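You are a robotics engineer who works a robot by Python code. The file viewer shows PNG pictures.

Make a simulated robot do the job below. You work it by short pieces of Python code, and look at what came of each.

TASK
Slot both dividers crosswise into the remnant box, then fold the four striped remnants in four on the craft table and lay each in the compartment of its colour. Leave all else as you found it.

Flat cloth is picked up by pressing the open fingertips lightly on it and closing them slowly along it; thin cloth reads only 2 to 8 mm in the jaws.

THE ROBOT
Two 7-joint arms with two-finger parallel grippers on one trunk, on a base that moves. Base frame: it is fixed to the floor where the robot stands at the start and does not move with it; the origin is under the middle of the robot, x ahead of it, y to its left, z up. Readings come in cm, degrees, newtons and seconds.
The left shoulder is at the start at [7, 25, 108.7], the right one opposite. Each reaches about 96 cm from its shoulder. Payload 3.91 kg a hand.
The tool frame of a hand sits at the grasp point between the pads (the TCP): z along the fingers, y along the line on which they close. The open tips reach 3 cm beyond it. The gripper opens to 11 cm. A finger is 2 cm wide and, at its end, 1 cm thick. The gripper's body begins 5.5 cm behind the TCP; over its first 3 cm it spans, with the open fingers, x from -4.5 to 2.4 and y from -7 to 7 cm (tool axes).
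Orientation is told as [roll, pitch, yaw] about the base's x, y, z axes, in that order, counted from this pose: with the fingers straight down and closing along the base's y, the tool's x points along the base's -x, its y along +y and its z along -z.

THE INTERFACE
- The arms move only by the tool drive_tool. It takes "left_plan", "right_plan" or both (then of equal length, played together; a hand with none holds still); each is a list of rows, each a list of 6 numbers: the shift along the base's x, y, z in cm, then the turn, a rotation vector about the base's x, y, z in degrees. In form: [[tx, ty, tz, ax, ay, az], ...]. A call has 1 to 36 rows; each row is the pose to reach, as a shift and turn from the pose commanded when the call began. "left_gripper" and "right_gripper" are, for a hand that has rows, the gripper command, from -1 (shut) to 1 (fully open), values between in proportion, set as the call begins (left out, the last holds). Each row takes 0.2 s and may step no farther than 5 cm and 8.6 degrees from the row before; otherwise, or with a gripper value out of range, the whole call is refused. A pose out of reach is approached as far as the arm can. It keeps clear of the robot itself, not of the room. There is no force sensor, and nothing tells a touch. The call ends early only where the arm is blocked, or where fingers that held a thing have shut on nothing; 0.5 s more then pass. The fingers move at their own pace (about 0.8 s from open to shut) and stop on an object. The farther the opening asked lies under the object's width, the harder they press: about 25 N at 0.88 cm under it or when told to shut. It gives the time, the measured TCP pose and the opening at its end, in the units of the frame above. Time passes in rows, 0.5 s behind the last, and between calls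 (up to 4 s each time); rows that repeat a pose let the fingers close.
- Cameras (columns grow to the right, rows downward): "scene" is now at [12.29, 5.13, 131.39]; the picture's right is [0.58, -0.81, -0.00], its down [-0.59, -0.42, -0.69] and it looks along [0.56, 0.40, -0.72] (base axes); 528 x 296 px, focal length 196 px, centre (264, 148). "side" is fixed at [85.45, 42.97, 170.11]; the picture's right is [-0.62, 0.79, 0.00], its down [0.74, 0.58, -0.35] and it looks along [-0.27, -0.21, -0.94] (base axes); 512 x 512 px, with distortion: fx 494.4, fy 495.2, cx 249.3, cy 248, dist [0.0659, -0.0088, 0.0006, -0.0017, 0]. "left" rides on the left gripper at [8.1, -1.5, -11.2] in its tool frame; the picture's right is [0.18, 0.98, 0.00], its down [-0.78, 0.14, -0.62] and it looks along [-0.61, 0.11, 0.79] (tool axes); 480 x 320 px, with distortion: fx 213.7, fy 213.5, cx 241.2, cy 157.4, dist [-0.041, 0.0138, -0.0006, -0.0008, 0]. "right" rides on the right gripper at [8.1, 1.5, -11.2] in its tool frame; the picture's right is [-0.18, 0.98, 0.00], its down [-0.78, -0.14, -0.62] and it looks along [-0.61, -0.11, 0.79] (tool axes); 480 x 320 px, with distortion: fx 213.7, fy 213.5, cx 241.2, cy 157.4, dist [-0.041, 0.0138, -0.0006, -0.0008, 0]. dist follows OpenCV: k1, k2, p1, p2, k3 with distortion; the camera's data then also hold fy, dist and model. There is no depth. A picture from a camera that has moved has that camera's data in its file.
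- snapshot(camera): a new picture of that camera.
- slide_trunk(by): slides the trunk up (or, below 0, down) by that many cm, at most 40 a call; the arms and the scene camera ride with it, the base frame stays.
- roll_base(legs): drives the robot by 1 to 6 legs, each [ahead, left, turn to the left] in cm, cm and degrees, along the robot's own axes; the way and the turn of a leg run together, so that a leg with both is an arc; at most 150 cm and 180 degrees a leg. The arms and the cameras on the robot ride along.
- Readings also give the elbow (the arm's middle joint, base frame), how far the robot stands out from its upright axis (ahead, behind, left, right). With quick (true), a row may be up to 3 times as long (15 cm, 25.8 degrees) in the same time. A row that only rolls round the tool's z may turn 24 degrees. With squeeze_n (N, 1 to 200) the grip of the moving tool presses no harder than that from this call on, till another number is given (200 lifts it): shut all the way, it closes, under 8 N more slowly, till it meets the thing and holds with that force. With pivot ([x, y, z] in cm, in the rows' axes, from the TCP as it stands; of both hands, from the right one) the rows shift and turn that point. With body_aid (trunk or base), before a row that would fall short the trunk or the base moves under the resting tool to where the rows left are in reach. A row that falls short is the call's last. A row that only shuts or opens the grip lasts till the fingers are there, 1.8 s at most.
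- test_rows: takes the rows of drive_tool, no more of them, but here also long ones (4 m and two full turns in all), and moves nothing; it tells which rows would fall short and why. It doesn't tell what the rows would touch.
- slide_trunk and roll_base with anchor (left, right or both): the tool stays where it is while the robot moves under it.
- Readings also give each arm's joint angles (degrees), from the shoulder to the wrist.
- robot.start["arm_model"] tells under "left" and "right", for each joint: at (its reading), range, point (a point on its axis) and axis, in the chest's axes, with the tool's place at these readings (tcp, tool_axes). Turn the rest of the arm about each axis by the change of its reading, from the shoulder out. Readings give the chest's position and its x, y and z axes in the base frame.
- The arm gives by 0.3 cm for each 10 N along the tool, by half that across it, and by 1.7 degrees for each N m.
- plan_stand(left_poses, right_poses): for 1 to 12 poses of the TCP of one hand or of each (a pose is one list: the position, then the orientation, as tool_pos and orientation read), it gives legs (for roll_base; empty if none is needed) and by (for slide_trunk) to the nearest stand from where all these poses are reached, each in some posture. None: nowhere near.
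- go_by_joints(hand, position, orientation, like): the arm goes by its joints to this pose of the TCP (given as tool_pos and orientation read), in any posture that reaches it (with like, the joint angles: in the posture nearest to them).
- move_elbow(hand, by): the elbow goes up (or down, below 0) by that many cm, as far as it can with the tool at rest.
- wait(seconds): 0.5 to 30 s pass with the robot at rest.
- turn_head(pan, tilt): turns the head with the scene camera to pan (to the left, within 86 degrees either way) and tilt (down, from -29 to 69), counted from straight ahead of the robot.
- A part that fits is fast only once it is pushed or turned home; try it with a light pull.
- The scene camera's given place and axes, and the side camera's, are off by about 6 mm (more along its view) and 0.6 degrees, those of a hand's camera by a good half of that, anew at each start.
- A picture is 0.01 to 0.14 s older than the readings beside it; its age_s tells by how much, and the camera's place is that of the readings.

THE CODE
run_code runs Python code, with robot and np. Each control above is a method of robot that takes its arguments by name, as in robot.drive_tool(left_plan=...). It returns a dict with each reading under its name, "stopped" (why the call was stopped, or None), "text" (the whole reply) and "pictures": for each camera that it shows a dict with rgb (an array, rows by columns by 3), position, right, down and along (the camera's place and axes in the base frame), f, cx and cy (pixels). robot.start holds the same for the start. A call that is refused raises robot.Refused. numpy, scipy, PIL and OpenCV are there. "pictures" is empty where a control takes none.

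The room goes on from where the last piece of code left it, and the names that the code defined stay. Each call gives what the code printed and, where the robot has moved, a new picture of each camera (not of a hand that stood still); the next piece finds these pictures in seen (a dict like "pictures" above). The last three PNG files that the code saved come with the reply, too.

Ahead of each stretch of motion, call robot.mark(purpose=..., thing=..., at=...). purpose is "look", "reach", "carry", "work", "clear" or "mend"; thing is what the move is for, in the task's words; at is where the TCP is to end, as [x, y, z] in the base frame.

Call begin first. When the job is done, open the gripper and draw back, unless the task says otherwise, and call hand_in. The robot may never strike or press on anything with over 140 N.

Request:
begin()

```text
The code runs in /workdir/runs/start0.
clock: 0.0
left_tool_pos: [38.77, 47.81, 103.44]
left_orientation: [-0.5, 0.1, 0.1]
left_opening: 11.0
left_joint angles: [4.3, 88.4, 20.7, 121.4, 102.6, -111.7, 33.8]
left_elbow: [8.9, 65.0, 108.41]
right_tool_pos: [57.65, 1.69, 107.7]
right_orientation: [0.0, -0.2, 0.3]
right_opening: 11.0
right_joint angles: [109.0, 14.1, -88.7, 84.8, -72.4, 97.2, -108.2]
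right_elbow: [44.1, -32.8, 121.48]
trunk travel left (down, up): [-52.2, 41.8]
robot x, y, heading: [-0.39, -0.17, 0.0]
stands out: [63.0, 29.0, 72.0, 40.0]
chest position: [0.37, 0.19, 108.63]
chest axes: [[1.0, 0.0, -0.0032], [0.0, 1.0, -0.0018], [0.0032, 0.0018, 1.0]]
head pan, tilt: [35.5, 46.3]
at 0 s; pictures: scene, right, left, side
```

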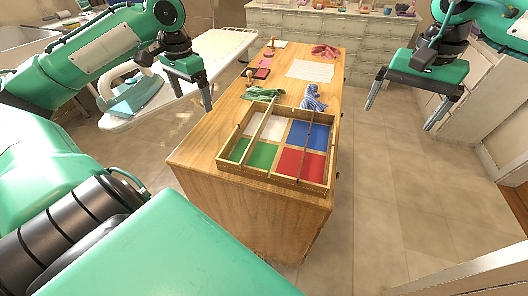

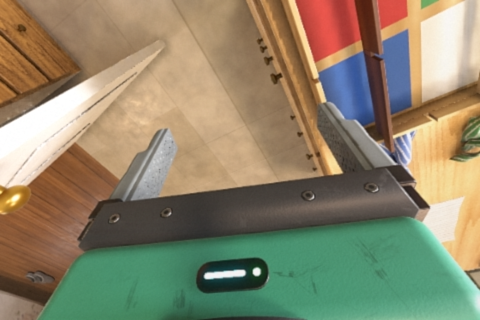

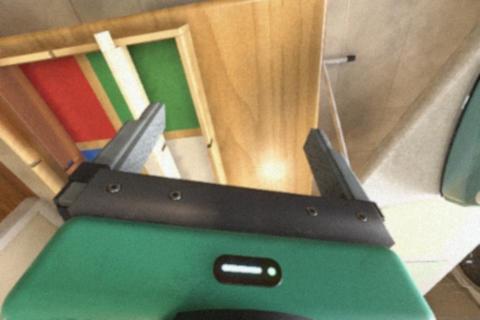

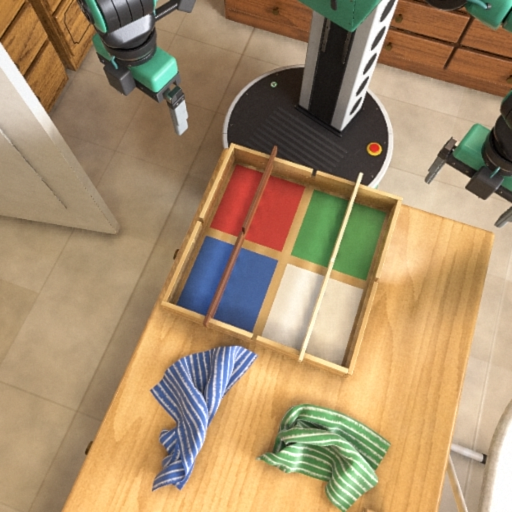

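```python
import cv2, json
from PIL import Image
print(robot.start.keys())
for k,v in robot.start['pictures'].items():
    print(k,{a:(b if a!='rgb' else b.shape) for a,b in v.items()})
def save(img,name,scale=1,box=None):
    if box: img=img[box[1]:box[3],box[0]:box[2]]
    im=cv2.resize(img,None,fx=scale,fy=scale,interpolation=cv2.INTER_CUBIC)
    Image.fromarray(im).save(name)
P0=robot.start['pictures']
save(P0['scene']['rgb'],'a.png',5,(150,20,400,220))
save(P0['side']['rgb'],'b.png',4,(140,120,420,400))
save(P0['scene']['rgb'],'c.png',3)
print(robot.start['arm_model'])
print([m for m in dir(robot) if not m.startswith('_')])
```

```text
dict_keys(['stopped', 'text', 'clock', 'left_tool_pos', 'left_orientation', 'left_opening', 'left_joint angles', 'left_elbow', 'right_tool_pos', 'right_orientation', 'right_opening', 'right_joint angles', 'right_elbow', 'trunk travel left (down, up)', 'robot x, y, heading', 'stands out', 'chest position', 'chest axes', 'head pan, tilt', 'pictures', 'arm_model'])
scene {'position': array([ 12.29,   5.13, 131.39]), 'right': array([ 5.805e-01, -8.143e-01, -5.000e-04]), 'down': array([-0.5905, -0.4206, -0.6887]), 'along': array([ 0.5606,  0.4001, -0.725 ]), 'f': 195.9, 'cx': 264.0, 'cy': 148.0, 'age_s': 0.093, 'rgb': (296, 528, 3)}
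right {'position': array([ 49.53,   3.14, 118.83]), 'right': array([0.1743, 0.9847, 0.0011]), 'down': array([ 0.7734, -0.1375,  0.6188]), 'along': array([ 0.6095, -0.107 , -0.7855]), 'f': 213.7, 'cx': 241.2, 'cy': 157.4, 'fy': 213.5, 'dist': array([-0.041 ,  0.0138, -0.0006, -0.0008,  0.    ]), 'model': 'radial', 'age_s': 0.089, 'rgb': (320, 480, 3)}
left {'position': array([ 30.79,  46.38, 114.7 ]), 'right': array([-0.1793,  0.9838, -0.0081]), 'down': array([0.7763, 0.1466, 0.6131]), 'along': array([ 0.6043,  0.1036, -0.79  ]), 'f': 213.7, 'cx': 241.2, 'cy': 157.4, 'fy': 213.5, 'dist': array([-0.041 ,  0.0138, -0.0006, -0.0008,  0.    ]), 'model': 'radial', 'age_s': 0.085, 'rgb': (320, 480, 3)}
side {'position': array([ 85.45,  42.97, 170.11]), 'right': array([-0.6154,  0.7882,  0.    ]), 'down': array([ 0.7393,  0.5773, -0.3466]), 'along': array([-0.2732, -0.2133, -0.938 ]), 'f': 494.4, 'cx': 249.3, 'cy': 248.0, 'fy': 495.2, 'dist': array([ 0.0659, -0.0088,  0.0006, -0.0017,  0.    ]), 'model': 'radial', 'age_s': 0.108, 'rgb': (512, 512, 3)}
{'left': {'at': [4.27, 88.44, 20.71, 121.41, 102.58, -111.71, 33.83], 'range': [[-66.0, 170.0], [-23.0, 147.0], [-147.0, 147.0], [2.0, 144.0], [-164.0, 164.0], [-115.0, 115.0], [-172.0, 172.0]], 'point': [[6.65, 17.25, 0.09], [6.65, 24.81, 0.1], [6.67, 36.81, -0.21], [8.54, 64.81, -0.06], [18.62, 60.45, 4.79], [38.03, 47.53, 14.25], [38.05, 47.5, 8.75]], 'axis': [[0.0, -1.0, -0.0018], [0.997, -0.0001, 0.0777], [-0.0021, -0.9997, 0.0253], [0.4253, -0.0238, -0.9048], [-0.7713, 0.5135, -0.3761], [-0.5548, -0.832, 0.0019], [-0.0044, 0.0053, 1.0]], 'slides': [False, False, False, False, False, False, False], 'tcp': [38.11, 47.43, -4.75], 'tool_axes': [[-1.0, -0.0023, -0.0044], [-0.0022, 1.0, -0.0053], [0.0044, -0.0053, -1.0]]}, 'right':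 {'at': [109.04, 14.06, -88.69, 84.81, -72.38, 97.18, -108.22], 'range': [[-66.0, 170.0], [-23.0, 147.0], [-147.0, 147.0], [2.0, 144.0], [-164.0, 164.0], [-115.0, 115.0], [-172.0, 172.0]], 'point': [[6.65, -17.63, 0.02], [6.65, -25.19, 0.01], [17.64, -28.11, 3.84], [43.73, -32.99, 12.98], [49.11, -22.48, 15.15], [56.75, 1.26, 18.46], [56.81, 1.28, 12.96]], 'axis': [[0.0, -1.0, -0.0018], [0.3293, 0.0017, -0.9442], [0.9159, -0.2435, 0.319], [-0.3344, -0.0238, 0.9421], [0.3038, 0.9436, 0.1317], [-0.9515, 0.3075, -0.0086], [0.0103, 0.0037, -0.9999]], 'slides': [False, False, False, False, False, False, False], 'tcp': [56.95, 1.33, -0.53], 'tool_axes': [[-0.9999, -0.0054, -0.0103], [-0.0055, 1.0, 0.0037], [0.0103, 0.0037, -0.9999]]}}
['Refused', 'start']
at 0 s; pictures: a.png, b.png, c.png
```

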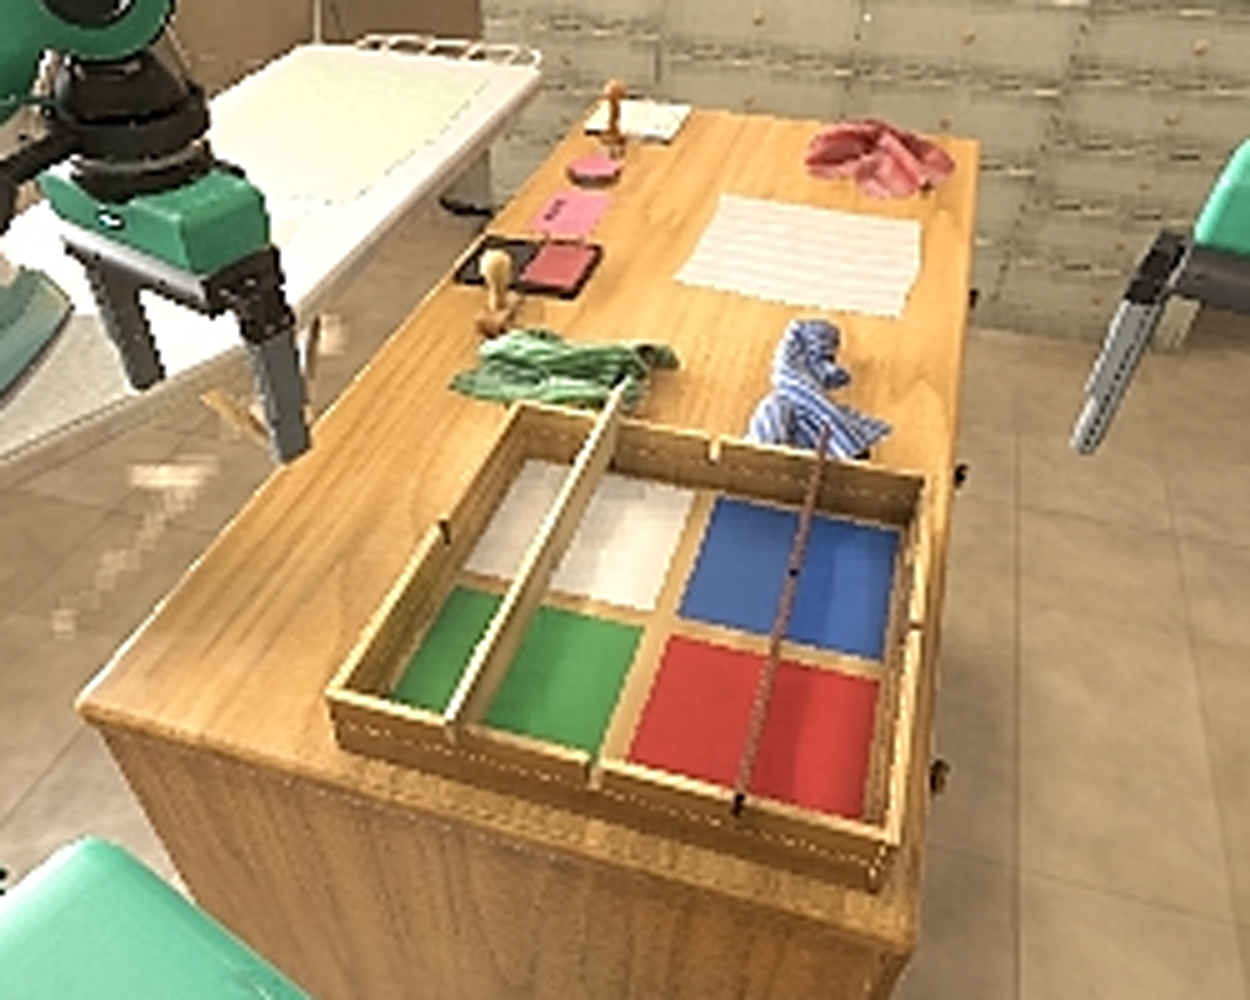

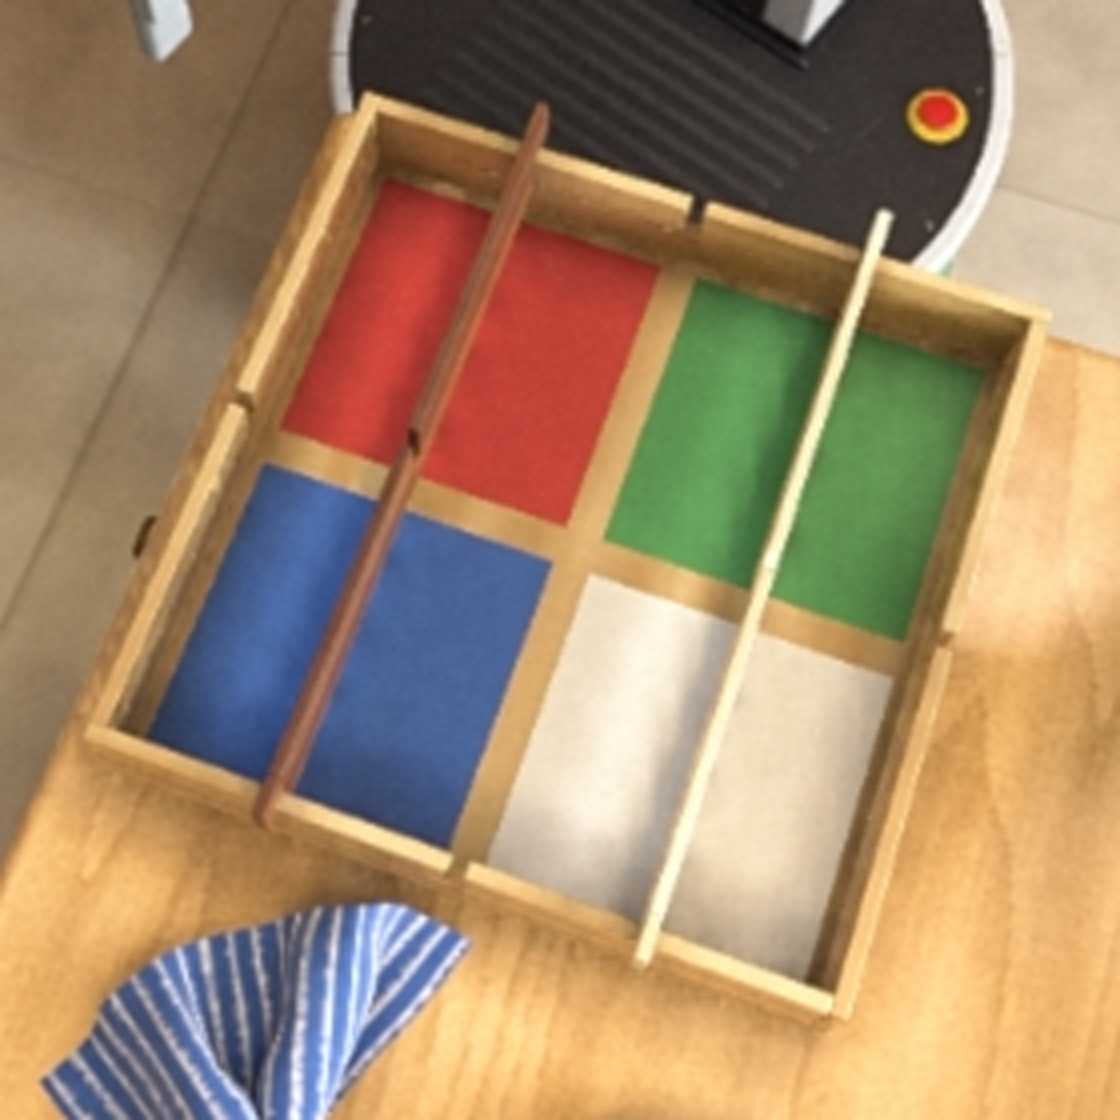

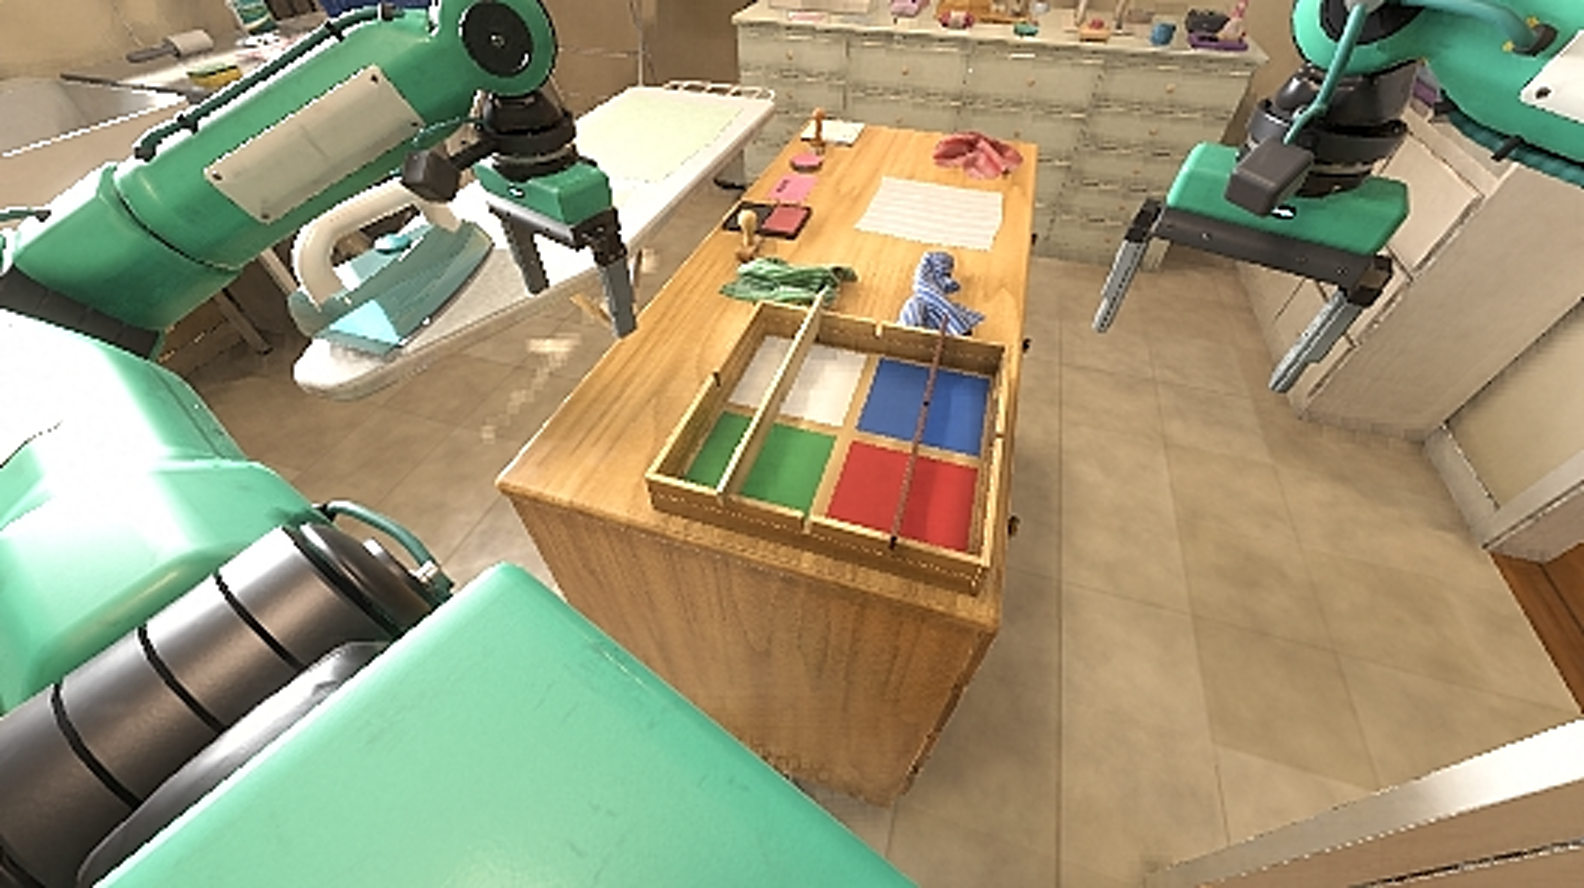

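```python
from scipy.spatial.transform import Rotation as Rot
from scipy.optimize import least_squares
def KD(c):
    K=np.array([[c['f'],0,c['cx']],[0,c.get('fy',c['f']),c['cy']],[0,0,1.]])
    D=np.array(c.get('dist',np.zeros(5)),float)
    return K,D
def RM(c): return np.array([c['right'],c['down'],c['along']],float)
def ray(c,u,v):
    K,D=KD(c)
    p=cv2.undistortPoints(np.array([[[u,v]]],float),K,D)[0,0]
    d=RM(c).T@np.array([p[0],p[1],1.]); return np.array(c['position'],float),d/np.linalg.norm(d)
def onz(c,u,v,z):
    o,d=ray(c,u,v); return o+d*(z-o[2])/d[2]
def proj(c,P):
    P=np.atleast_2d(np.array(P,float)); K,D=KD(c)
    X=(P-c['position'])@RM(c).T
    uv,_=cv2.projectPoints(X,np.zeros(3),np.zeros(3),K,D); return uv[:,0]
def tri(*obs):
    A=np.zeros((3,3));b=np.zeros(3);rs=[]
    for c,u,v in obs:
        o,d=ray(c,u,v);M=np.eye(3)-np.outer(d,d);A+=M;b+=M@o;rs.append((o,M))
    p=np.linalg.solve(A,b)
    return p,[round(float(np.linalg.norm(M@(p-o))),2) for o,M in rs]
np.set_printoptions(precision=2,suppress=True)
sc=P0['scene'];sd=P0['side']
A=lambda x,y:(sc,150+(x+.5)/5-.5,20+(y+.5)/5-.5)
B=lambda x,y:(sd,140+(x+.5)/4-.5,120+(y+.5)/4-.5)
pts={'rim red corner':(A(893,838),B(366,94)),'rim green':(A(328,692),B(1050,315)),'rim white':(A(518,403),B(848,1020)),'rim blue':(A(928,478),B(86,735)),
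'slot near':(A(597,765),B(698,207)),'slot far':(A(715,441),B(460,868)),'slot left':(A(443,524),B(945,641)),'slot right':(A(915,627),B(241,400)),
'red in':(A(669,634),B(567,525)),'green in':(A(645,627),B(604,540)),'white in':(A(655,610),B(589,574)),'blue in':(A(677,617),B(551,563)),
'dark notch':(A(793,572),B(412,440)),'dark near':(A(740,797),B(541,104)),'dark far':(A(825,428),B(262,815)),
'light near':(A(450,718),B(886,212)),'light far':(A(630,378),B(642,962)),
'table corner L':(A(78,705),(sd,493,233)),}
for k,o in pts.items(): print(k,*tri(*o))
save(P0['left']['rgb'],'a.png',3);save(P0['right']['rgb'],'b.png',3)
```

```text
rim red corner [45.76  7.61 85.82] [0.12, 0.12]
rim green [35.44 40.22 85.69] [0.12, 0.12]
rim white [68.01 50.72 85.22] [0.18, 0.18]
rim blue [78.28 18.12 85.28] [0.26, 0.26]
slot near [40.67 23.77 85.35] [0.13, 0.13]
slot far [72.92 34.27 85.19] [0.06, 0.06]
slot left [51.84 45.05 85.61] [0.13, 0.13]
slot right [62.02 12.96 85.4 ] [0.02, 0.02]
red in [56.11 27.86 80.77] [0.02, 0.02]
green in [55.66 29.68 80.8 ] [0.06, 0.06]
white in [57.52 30.07 80.82] [0.13, 0.13]
blue in [58.07 28.38 80.6 ] [0.02, 0.02]
dark notch [59.5  21.08 87.87] [0.09, 0.09]
dark near [41.96 15.26 87.74] [0.02, 0.02]
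dark far [76.57 26.65 87.41] [0.04, 0.04]
light near [36.92 31.43 87.96] [0.14, 0.14]
light far [72.03 42.44 88.55] [0.39, 0.39]
table corner L [27.65 57.78 79.84] [0.11, 0.11]
at 0 s; pictures: a.png, b.png
```

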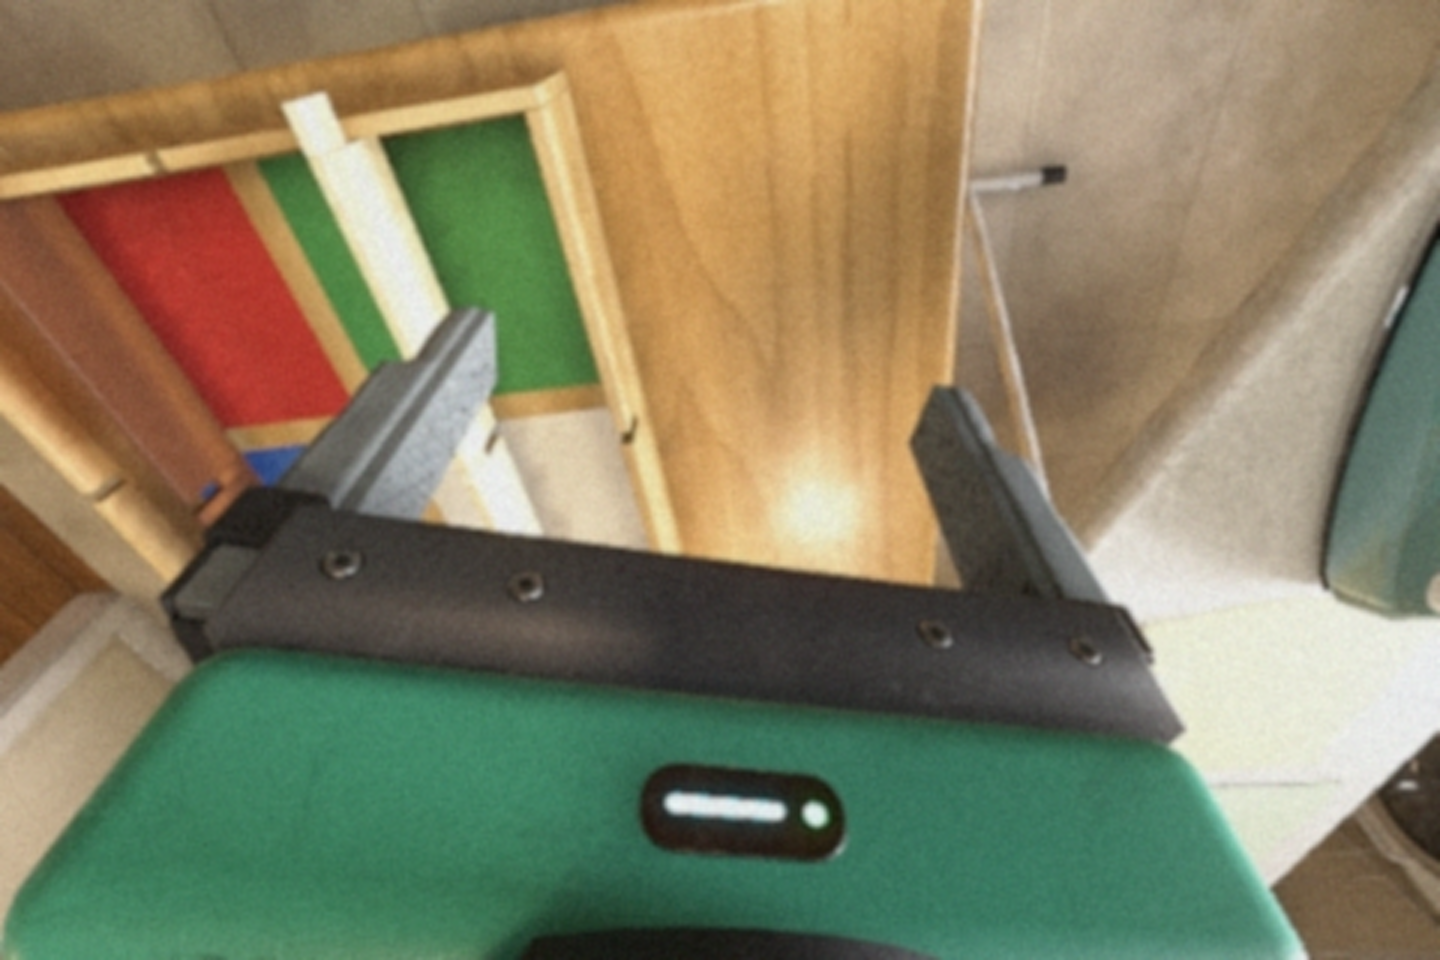

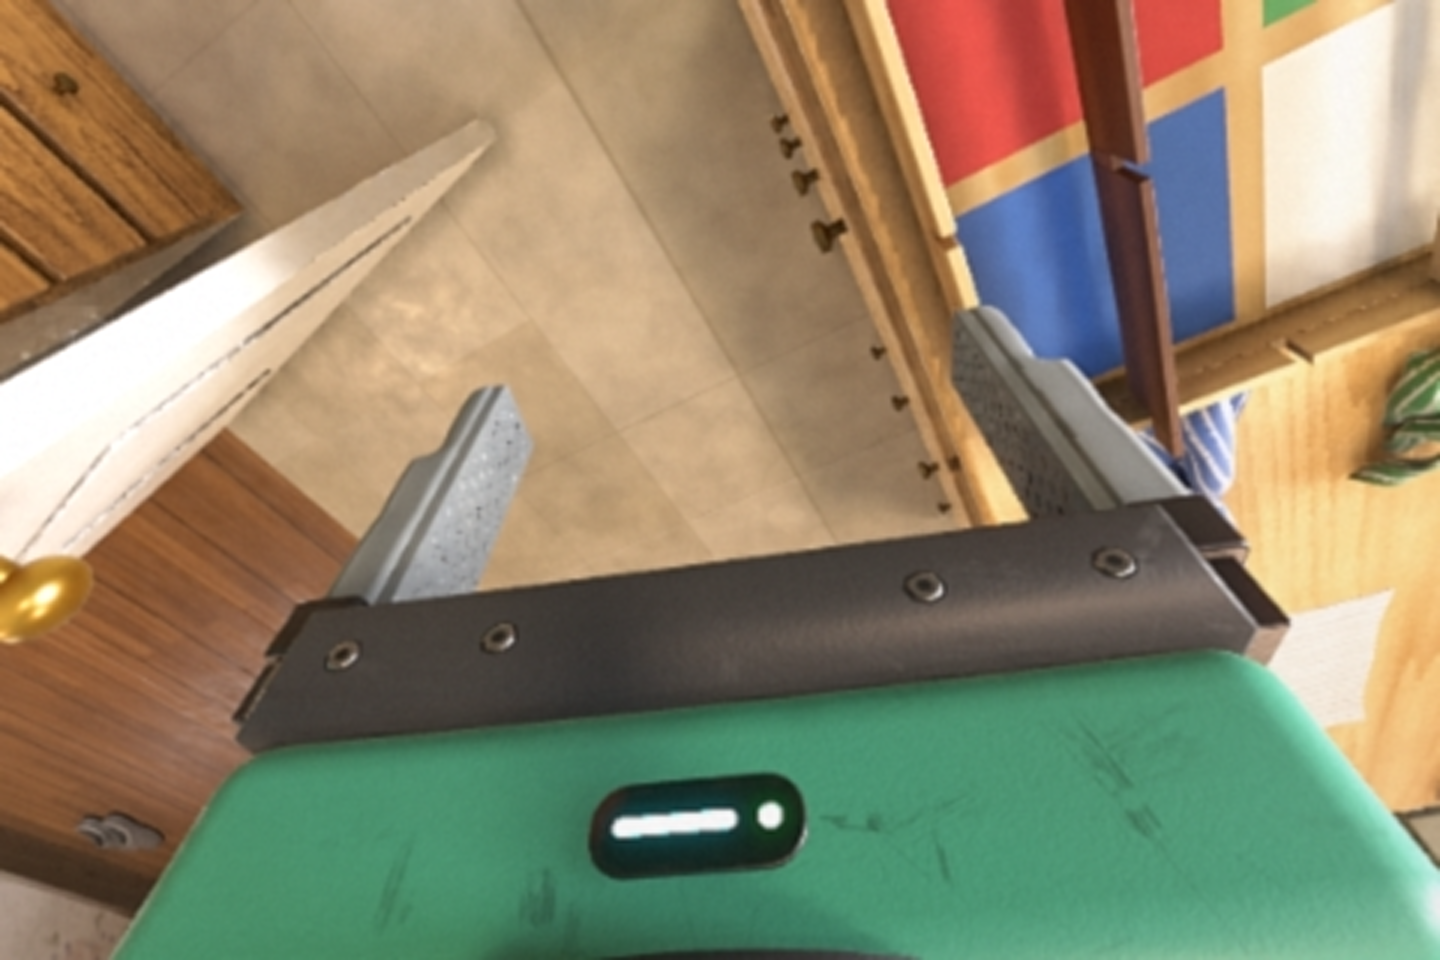

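```python
TH=np.radians(17.8); EU=np.array([np.cos(TH),np.sin(TH),0]); EV=np.array([-np.sin(TH),np.cos(TH),0]); EZ=np.array([0,0,1.])
O=np.array([56.85,29.1,0.])  # box centre
def W(u,v,z): return O+EU*u+EV*v+EZ*z
def UV(p): p=np.array(p)-O; return np.array([p@EU,p@EV,p[2]])
def ortho(c,u0,u1,v0,v1,z,s=8,grid=10,name=None):
    # image: x = u to right, y = v up
    us=u0+(np.arange(int((u1-u0)*s))+.5)/s; vs=v1-(np.arange(int((v1-v0)*s))+.5)/s
    U,V=np.meshgrid(us,vs); P=O+U[...,None]*EU+V[...,None]*EV+z*EZ
    X=(P-c['position'])@RM(c).T
    K,D=KD(c); zz=np.maximum(X[...,2],1e-3); x=X[...,0]/zz;y=X[...,1]/zz;r2=x*x+y*y
    bad=(X[...,2]<1)|(r2>3.5)
    f=1+D[0]*r2+D[1]*r2**2+D[4]*r2**3
    xd=x*f+2*D[2]*x*y+D[3]*(r2+2*x*x); yd=y*f+D[2]*(r2+2*y*y)+2*D[3]*x*y
    mx=(K[0,0]*xd+K[0,2]).astype(np.float32);my=(K[1,1]*yd+K[1,2]).astype(np.float32)
    mx[bad]=-10;my[bad]=-10
    im=cv2.remap(c['rgb'],mx,my,cv2.INTER_CUBIC)
    if grid:
        ov=im.copy()
        for u in np.arange(np.ceil(u0/grid)*grid,u1,grid):
            x=int((u-u0)*s); cv2.line(ov,(x,0),(x,im.shape[0]),(0,255,255),1)
        for v in np.arange(np.ceil(v0/grid)*grid,v1,grid):
            y=int((v1-v)*s); cv2.line(ov,(0,y),(im.shape[1],y),(0,255,255),1)
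        im=cv2.addWeighted(im,.7,ov,.3,0)
        for u in np.arange(np.ceil(u0/grid)*grid,u1,grid):
            cv2.putText(im,'%g'%u,(int((u-u0)*s)+2,12),0,.42,(0,0,0),3);cv2.putText(im,'%g'%u,(int((u-u0)*s)+2,12),0,.42,(255,255,255),1)
        for v in np.arange(np.ceil(v0/grid)*grid,v1,grid):
            cv2.putText(im,'%g'%v,(2,int((v1-v)*s)-2),0,.42,(0,0,0),3);cv2.putText(im,'%g'%v,(2,int((v1-v)*s)-2),0,.42,(255,255,255),1)
    if name: Image.fromarray(im).save(name)
    return im
ortho(sc,-30,150,-35,55,80,8,10,'a.png')
ortho(sd,-30,70,-35,55,80,12,10,'b.png')
ortho(sc,-100,260,-190,120,0,4,20,'c.png')
print(UV([0,0,0]))
for k,o in pts.items(): print(k,UV(tri(*o)[0]))
```

```text
[-63.02 -10.33   0.  ]
rim red corner [-17.12 -17.07  85.82]
rim green [-16.99  17.13  85.69]
rim white [17.23 17.17 85.22]
rim blue [ 17.05 -17.01  85.28]
slot near [-17.03  -0.13  85.35]
slot far [16.88  0.01 85.19]
slot left [ 0.11 16.72 85.61]
slot right [ -0.02 -16.95  85.4 ]
red in [-1.09 -0.95 80.77]
green in [-0.96  0.91 80.8 ]
white in [ 0.93  0.72 80.82]
blue in [ 0.94 -1.06 80.6 ]
dark notch [ 0.07 -8.45 87.87]
dark near [-18.41  -8.62  87.74]
dark far [18.03 -8.36 87.41]
light near [-18.26   8.31  87.96]
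light far [18.54  8.06 88.55]
table corner L [-19.03  36.24  79.84]
at 0 s; pictures: a.png, b.png, c.png
```

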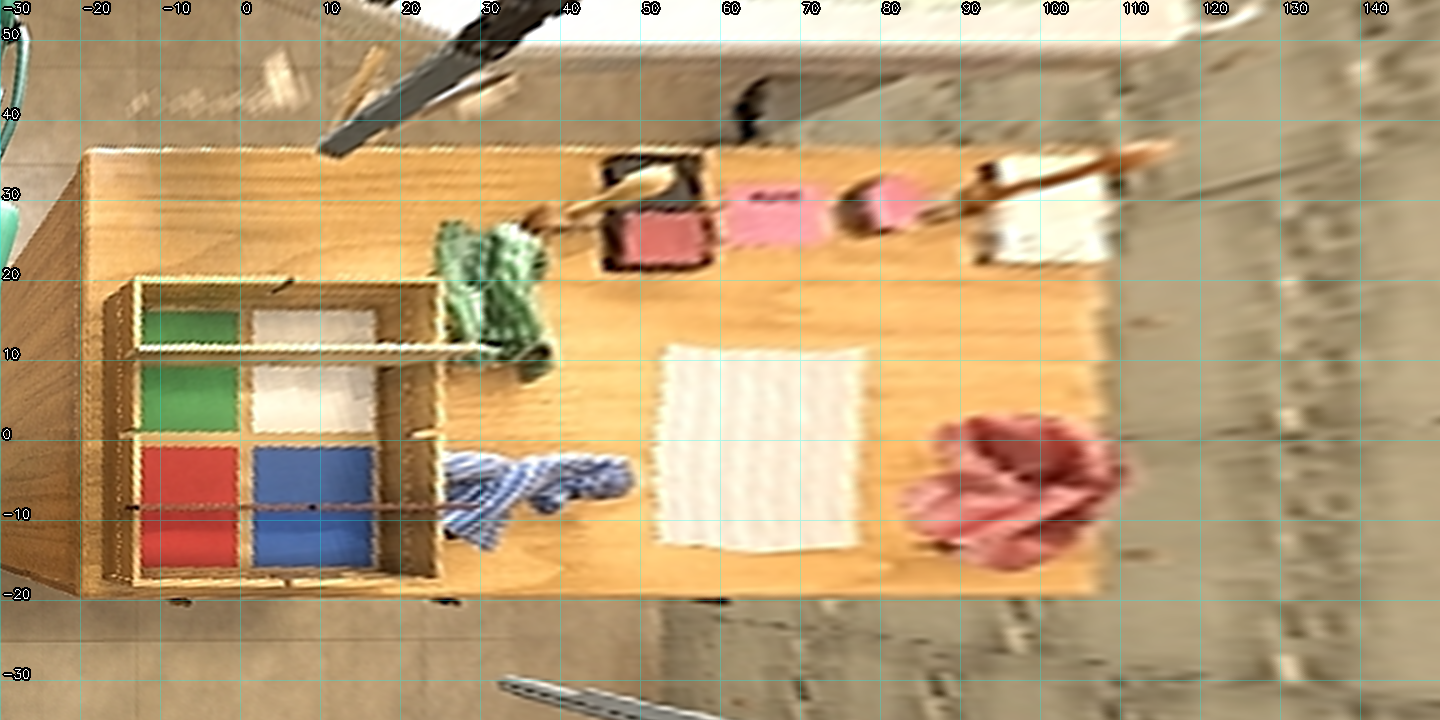

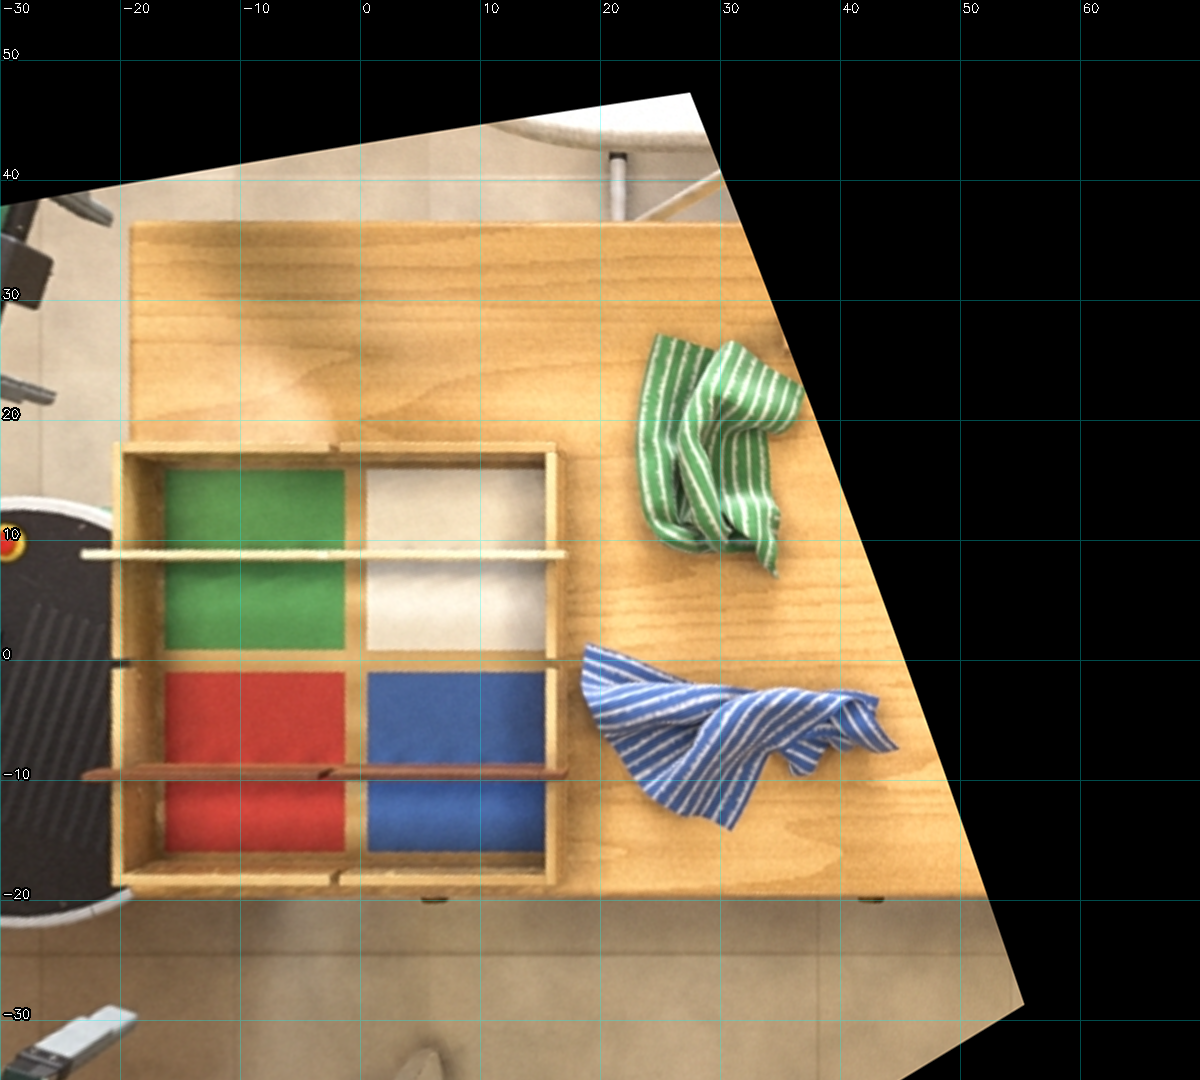

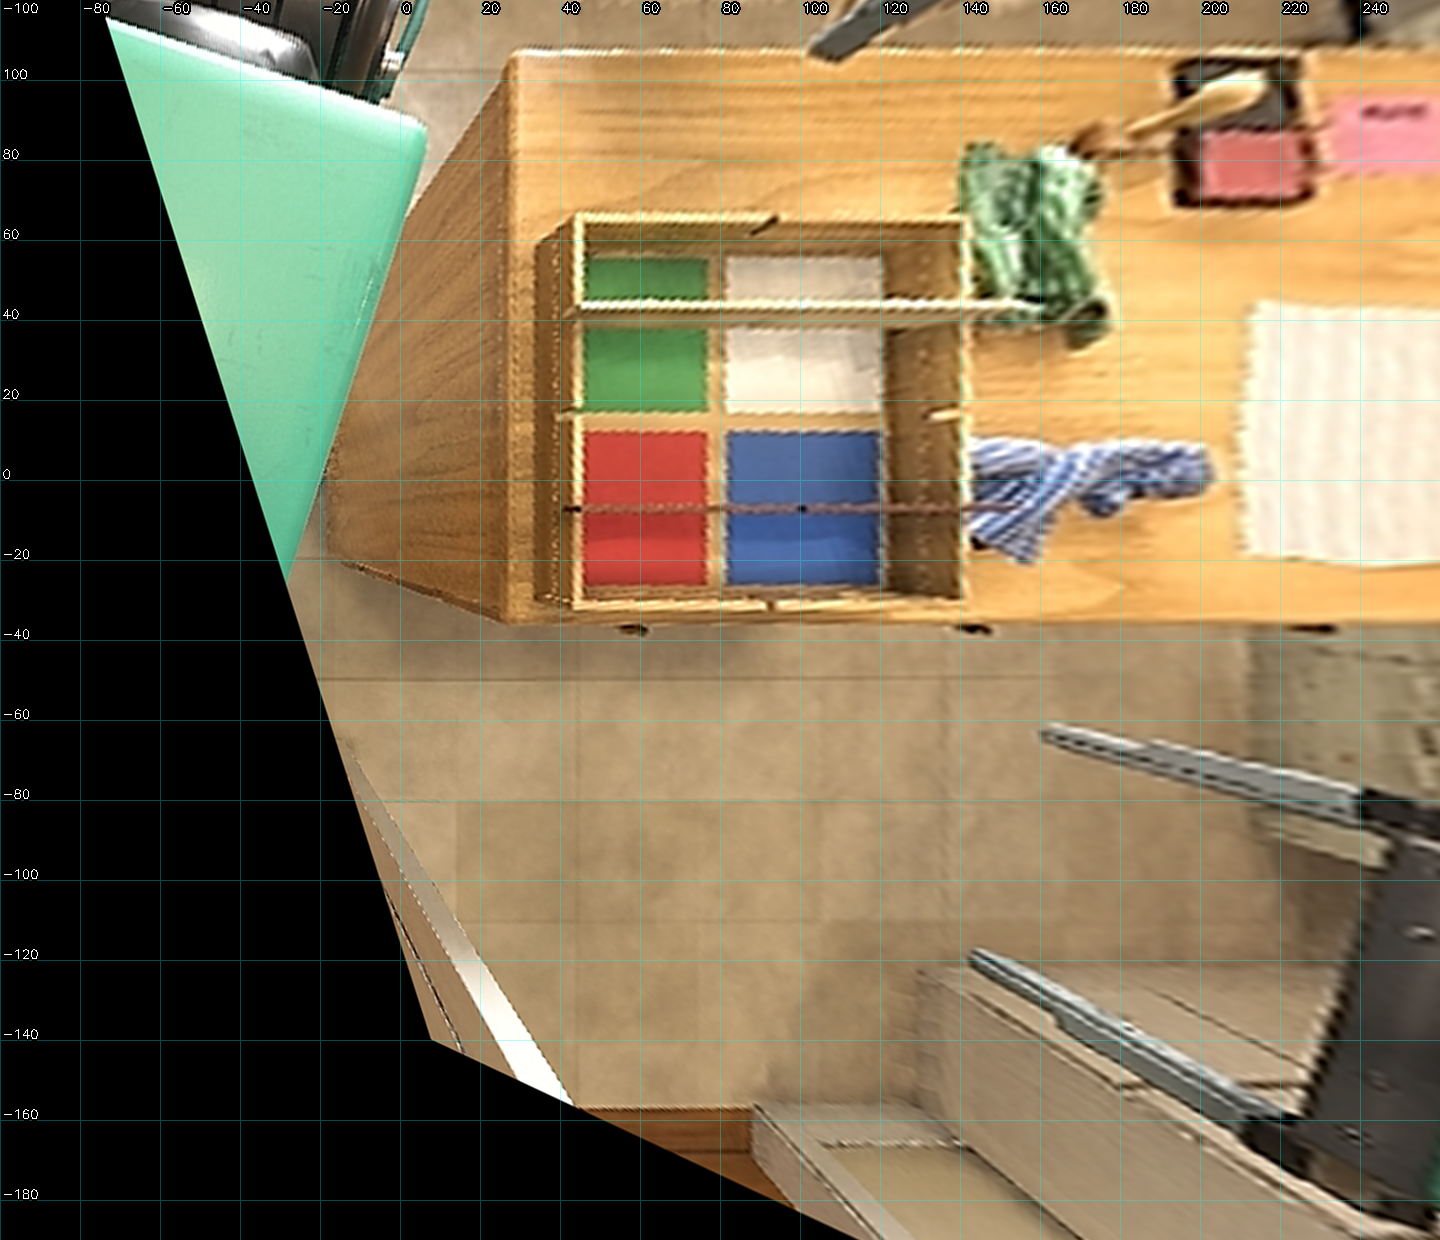

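```python
rc=P0['right'];lc=P0['left']
ortho(sd,-130,60,-130,70,0,6,10,'a.png')
ortho(rc,-80,130,-190,10,0,5,10,'b.png')
print('door foot side',UV(onz(sd,118,231,0)),UV(onz(sd,115,224,0)))
print('door foot right',UV(onz(rc,495/3,135/3,0)),UV(onz(rc,480/3,120/3,0)))
p,e=tri((sd,119,231),(rc,495/3,137/3));print(UV(p),e)
save(sd['rgb'],'c.png',4,(0,0,330,260))
```

```text
door foot side [-17.08 -65.05   0.  ] [-19.24 -67.28   0.  ]
door foot right [-13.98 -66.31   0.  ] [-16.96 -67.02   0.  ]
[-13.97 -61.24  11.25] [1.04, 1.04]
at 0 s; pictures: a.png, b.png, c.png
```

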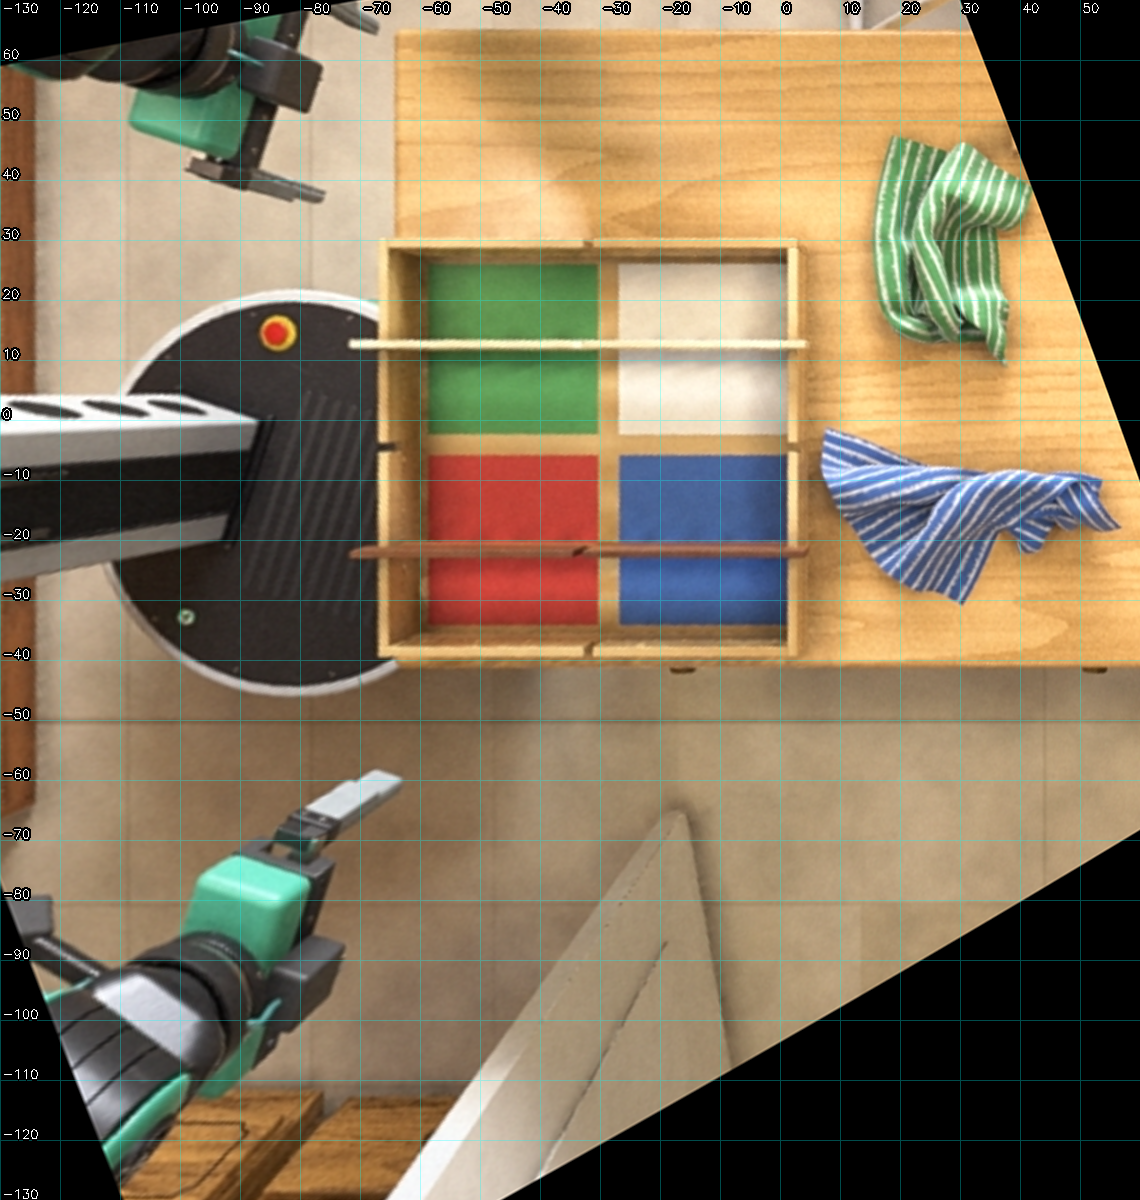

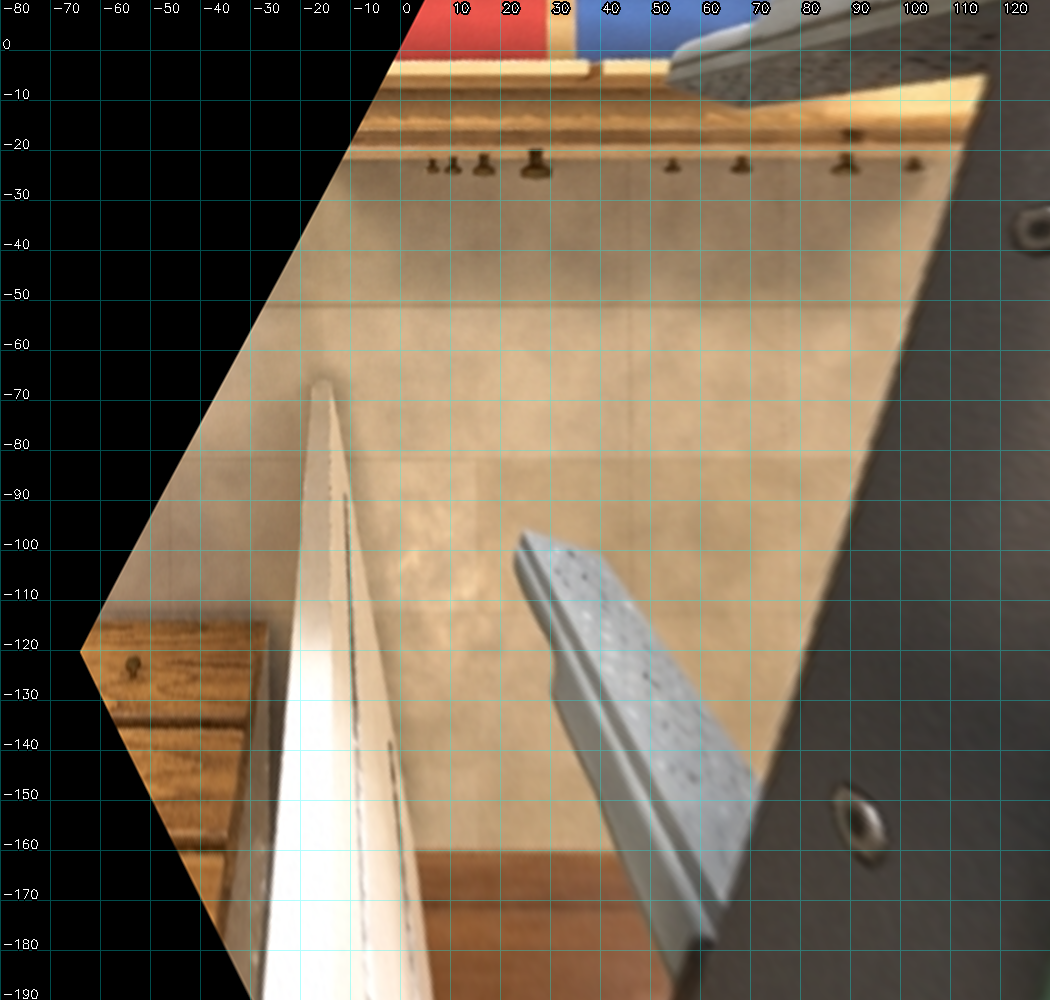

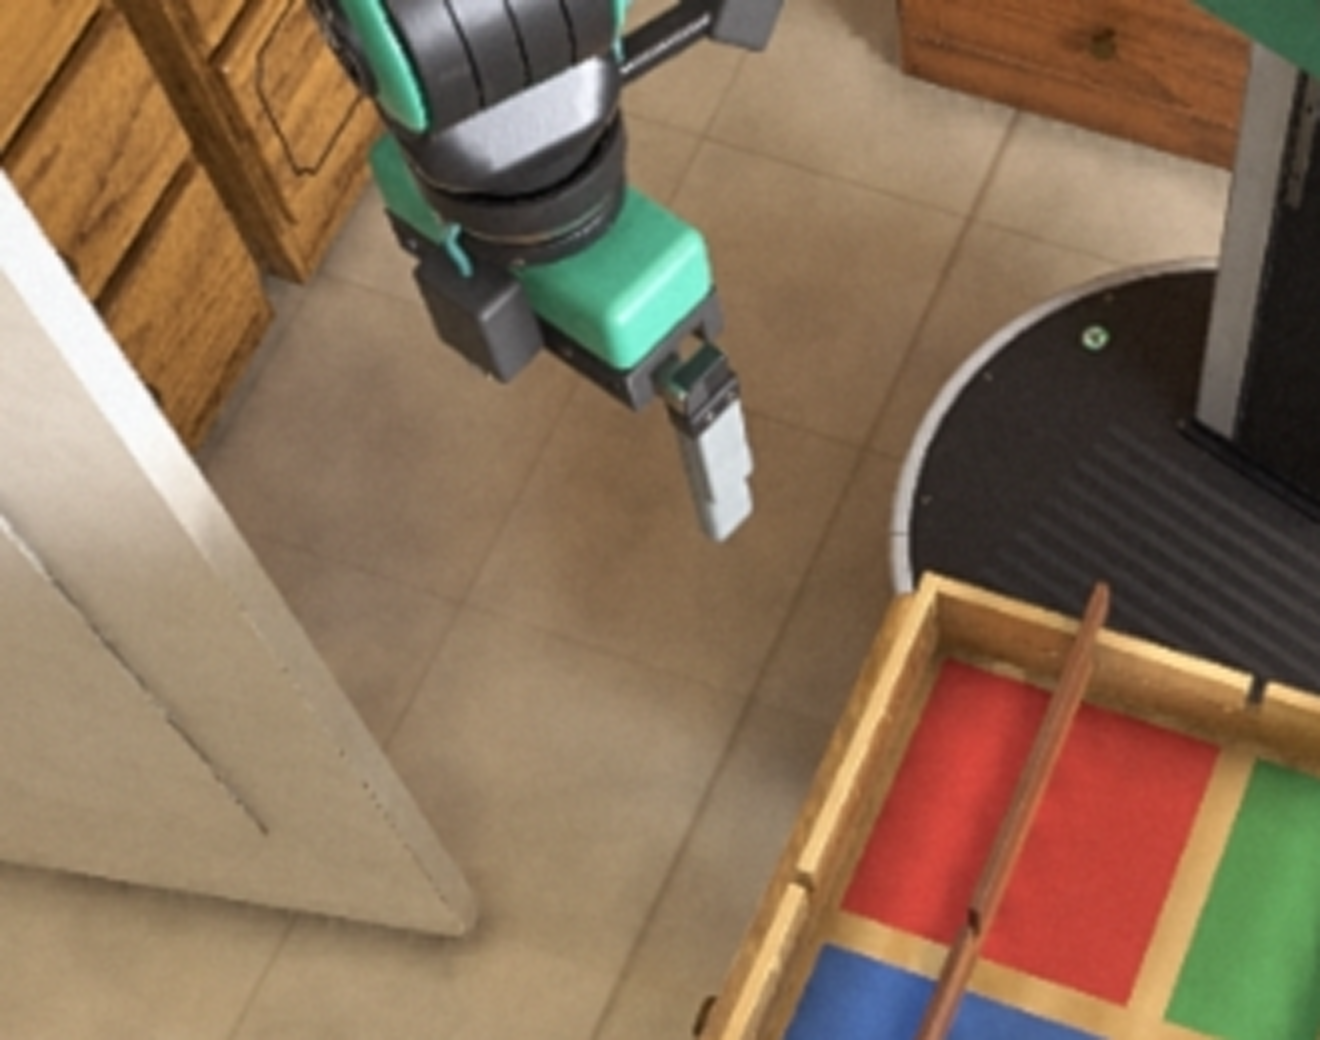

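```python
ortho(sd,-20,20,-20,20,85.45,30,2,'a.png')
ortho(sd,-20,20,-20,20,87.85,30,2,'b.png')
save(sc['rgb'],'c.png',10,(208,88,348,203))
```

```text
at 0 s; pictures: a.png, b.png, c.png
```

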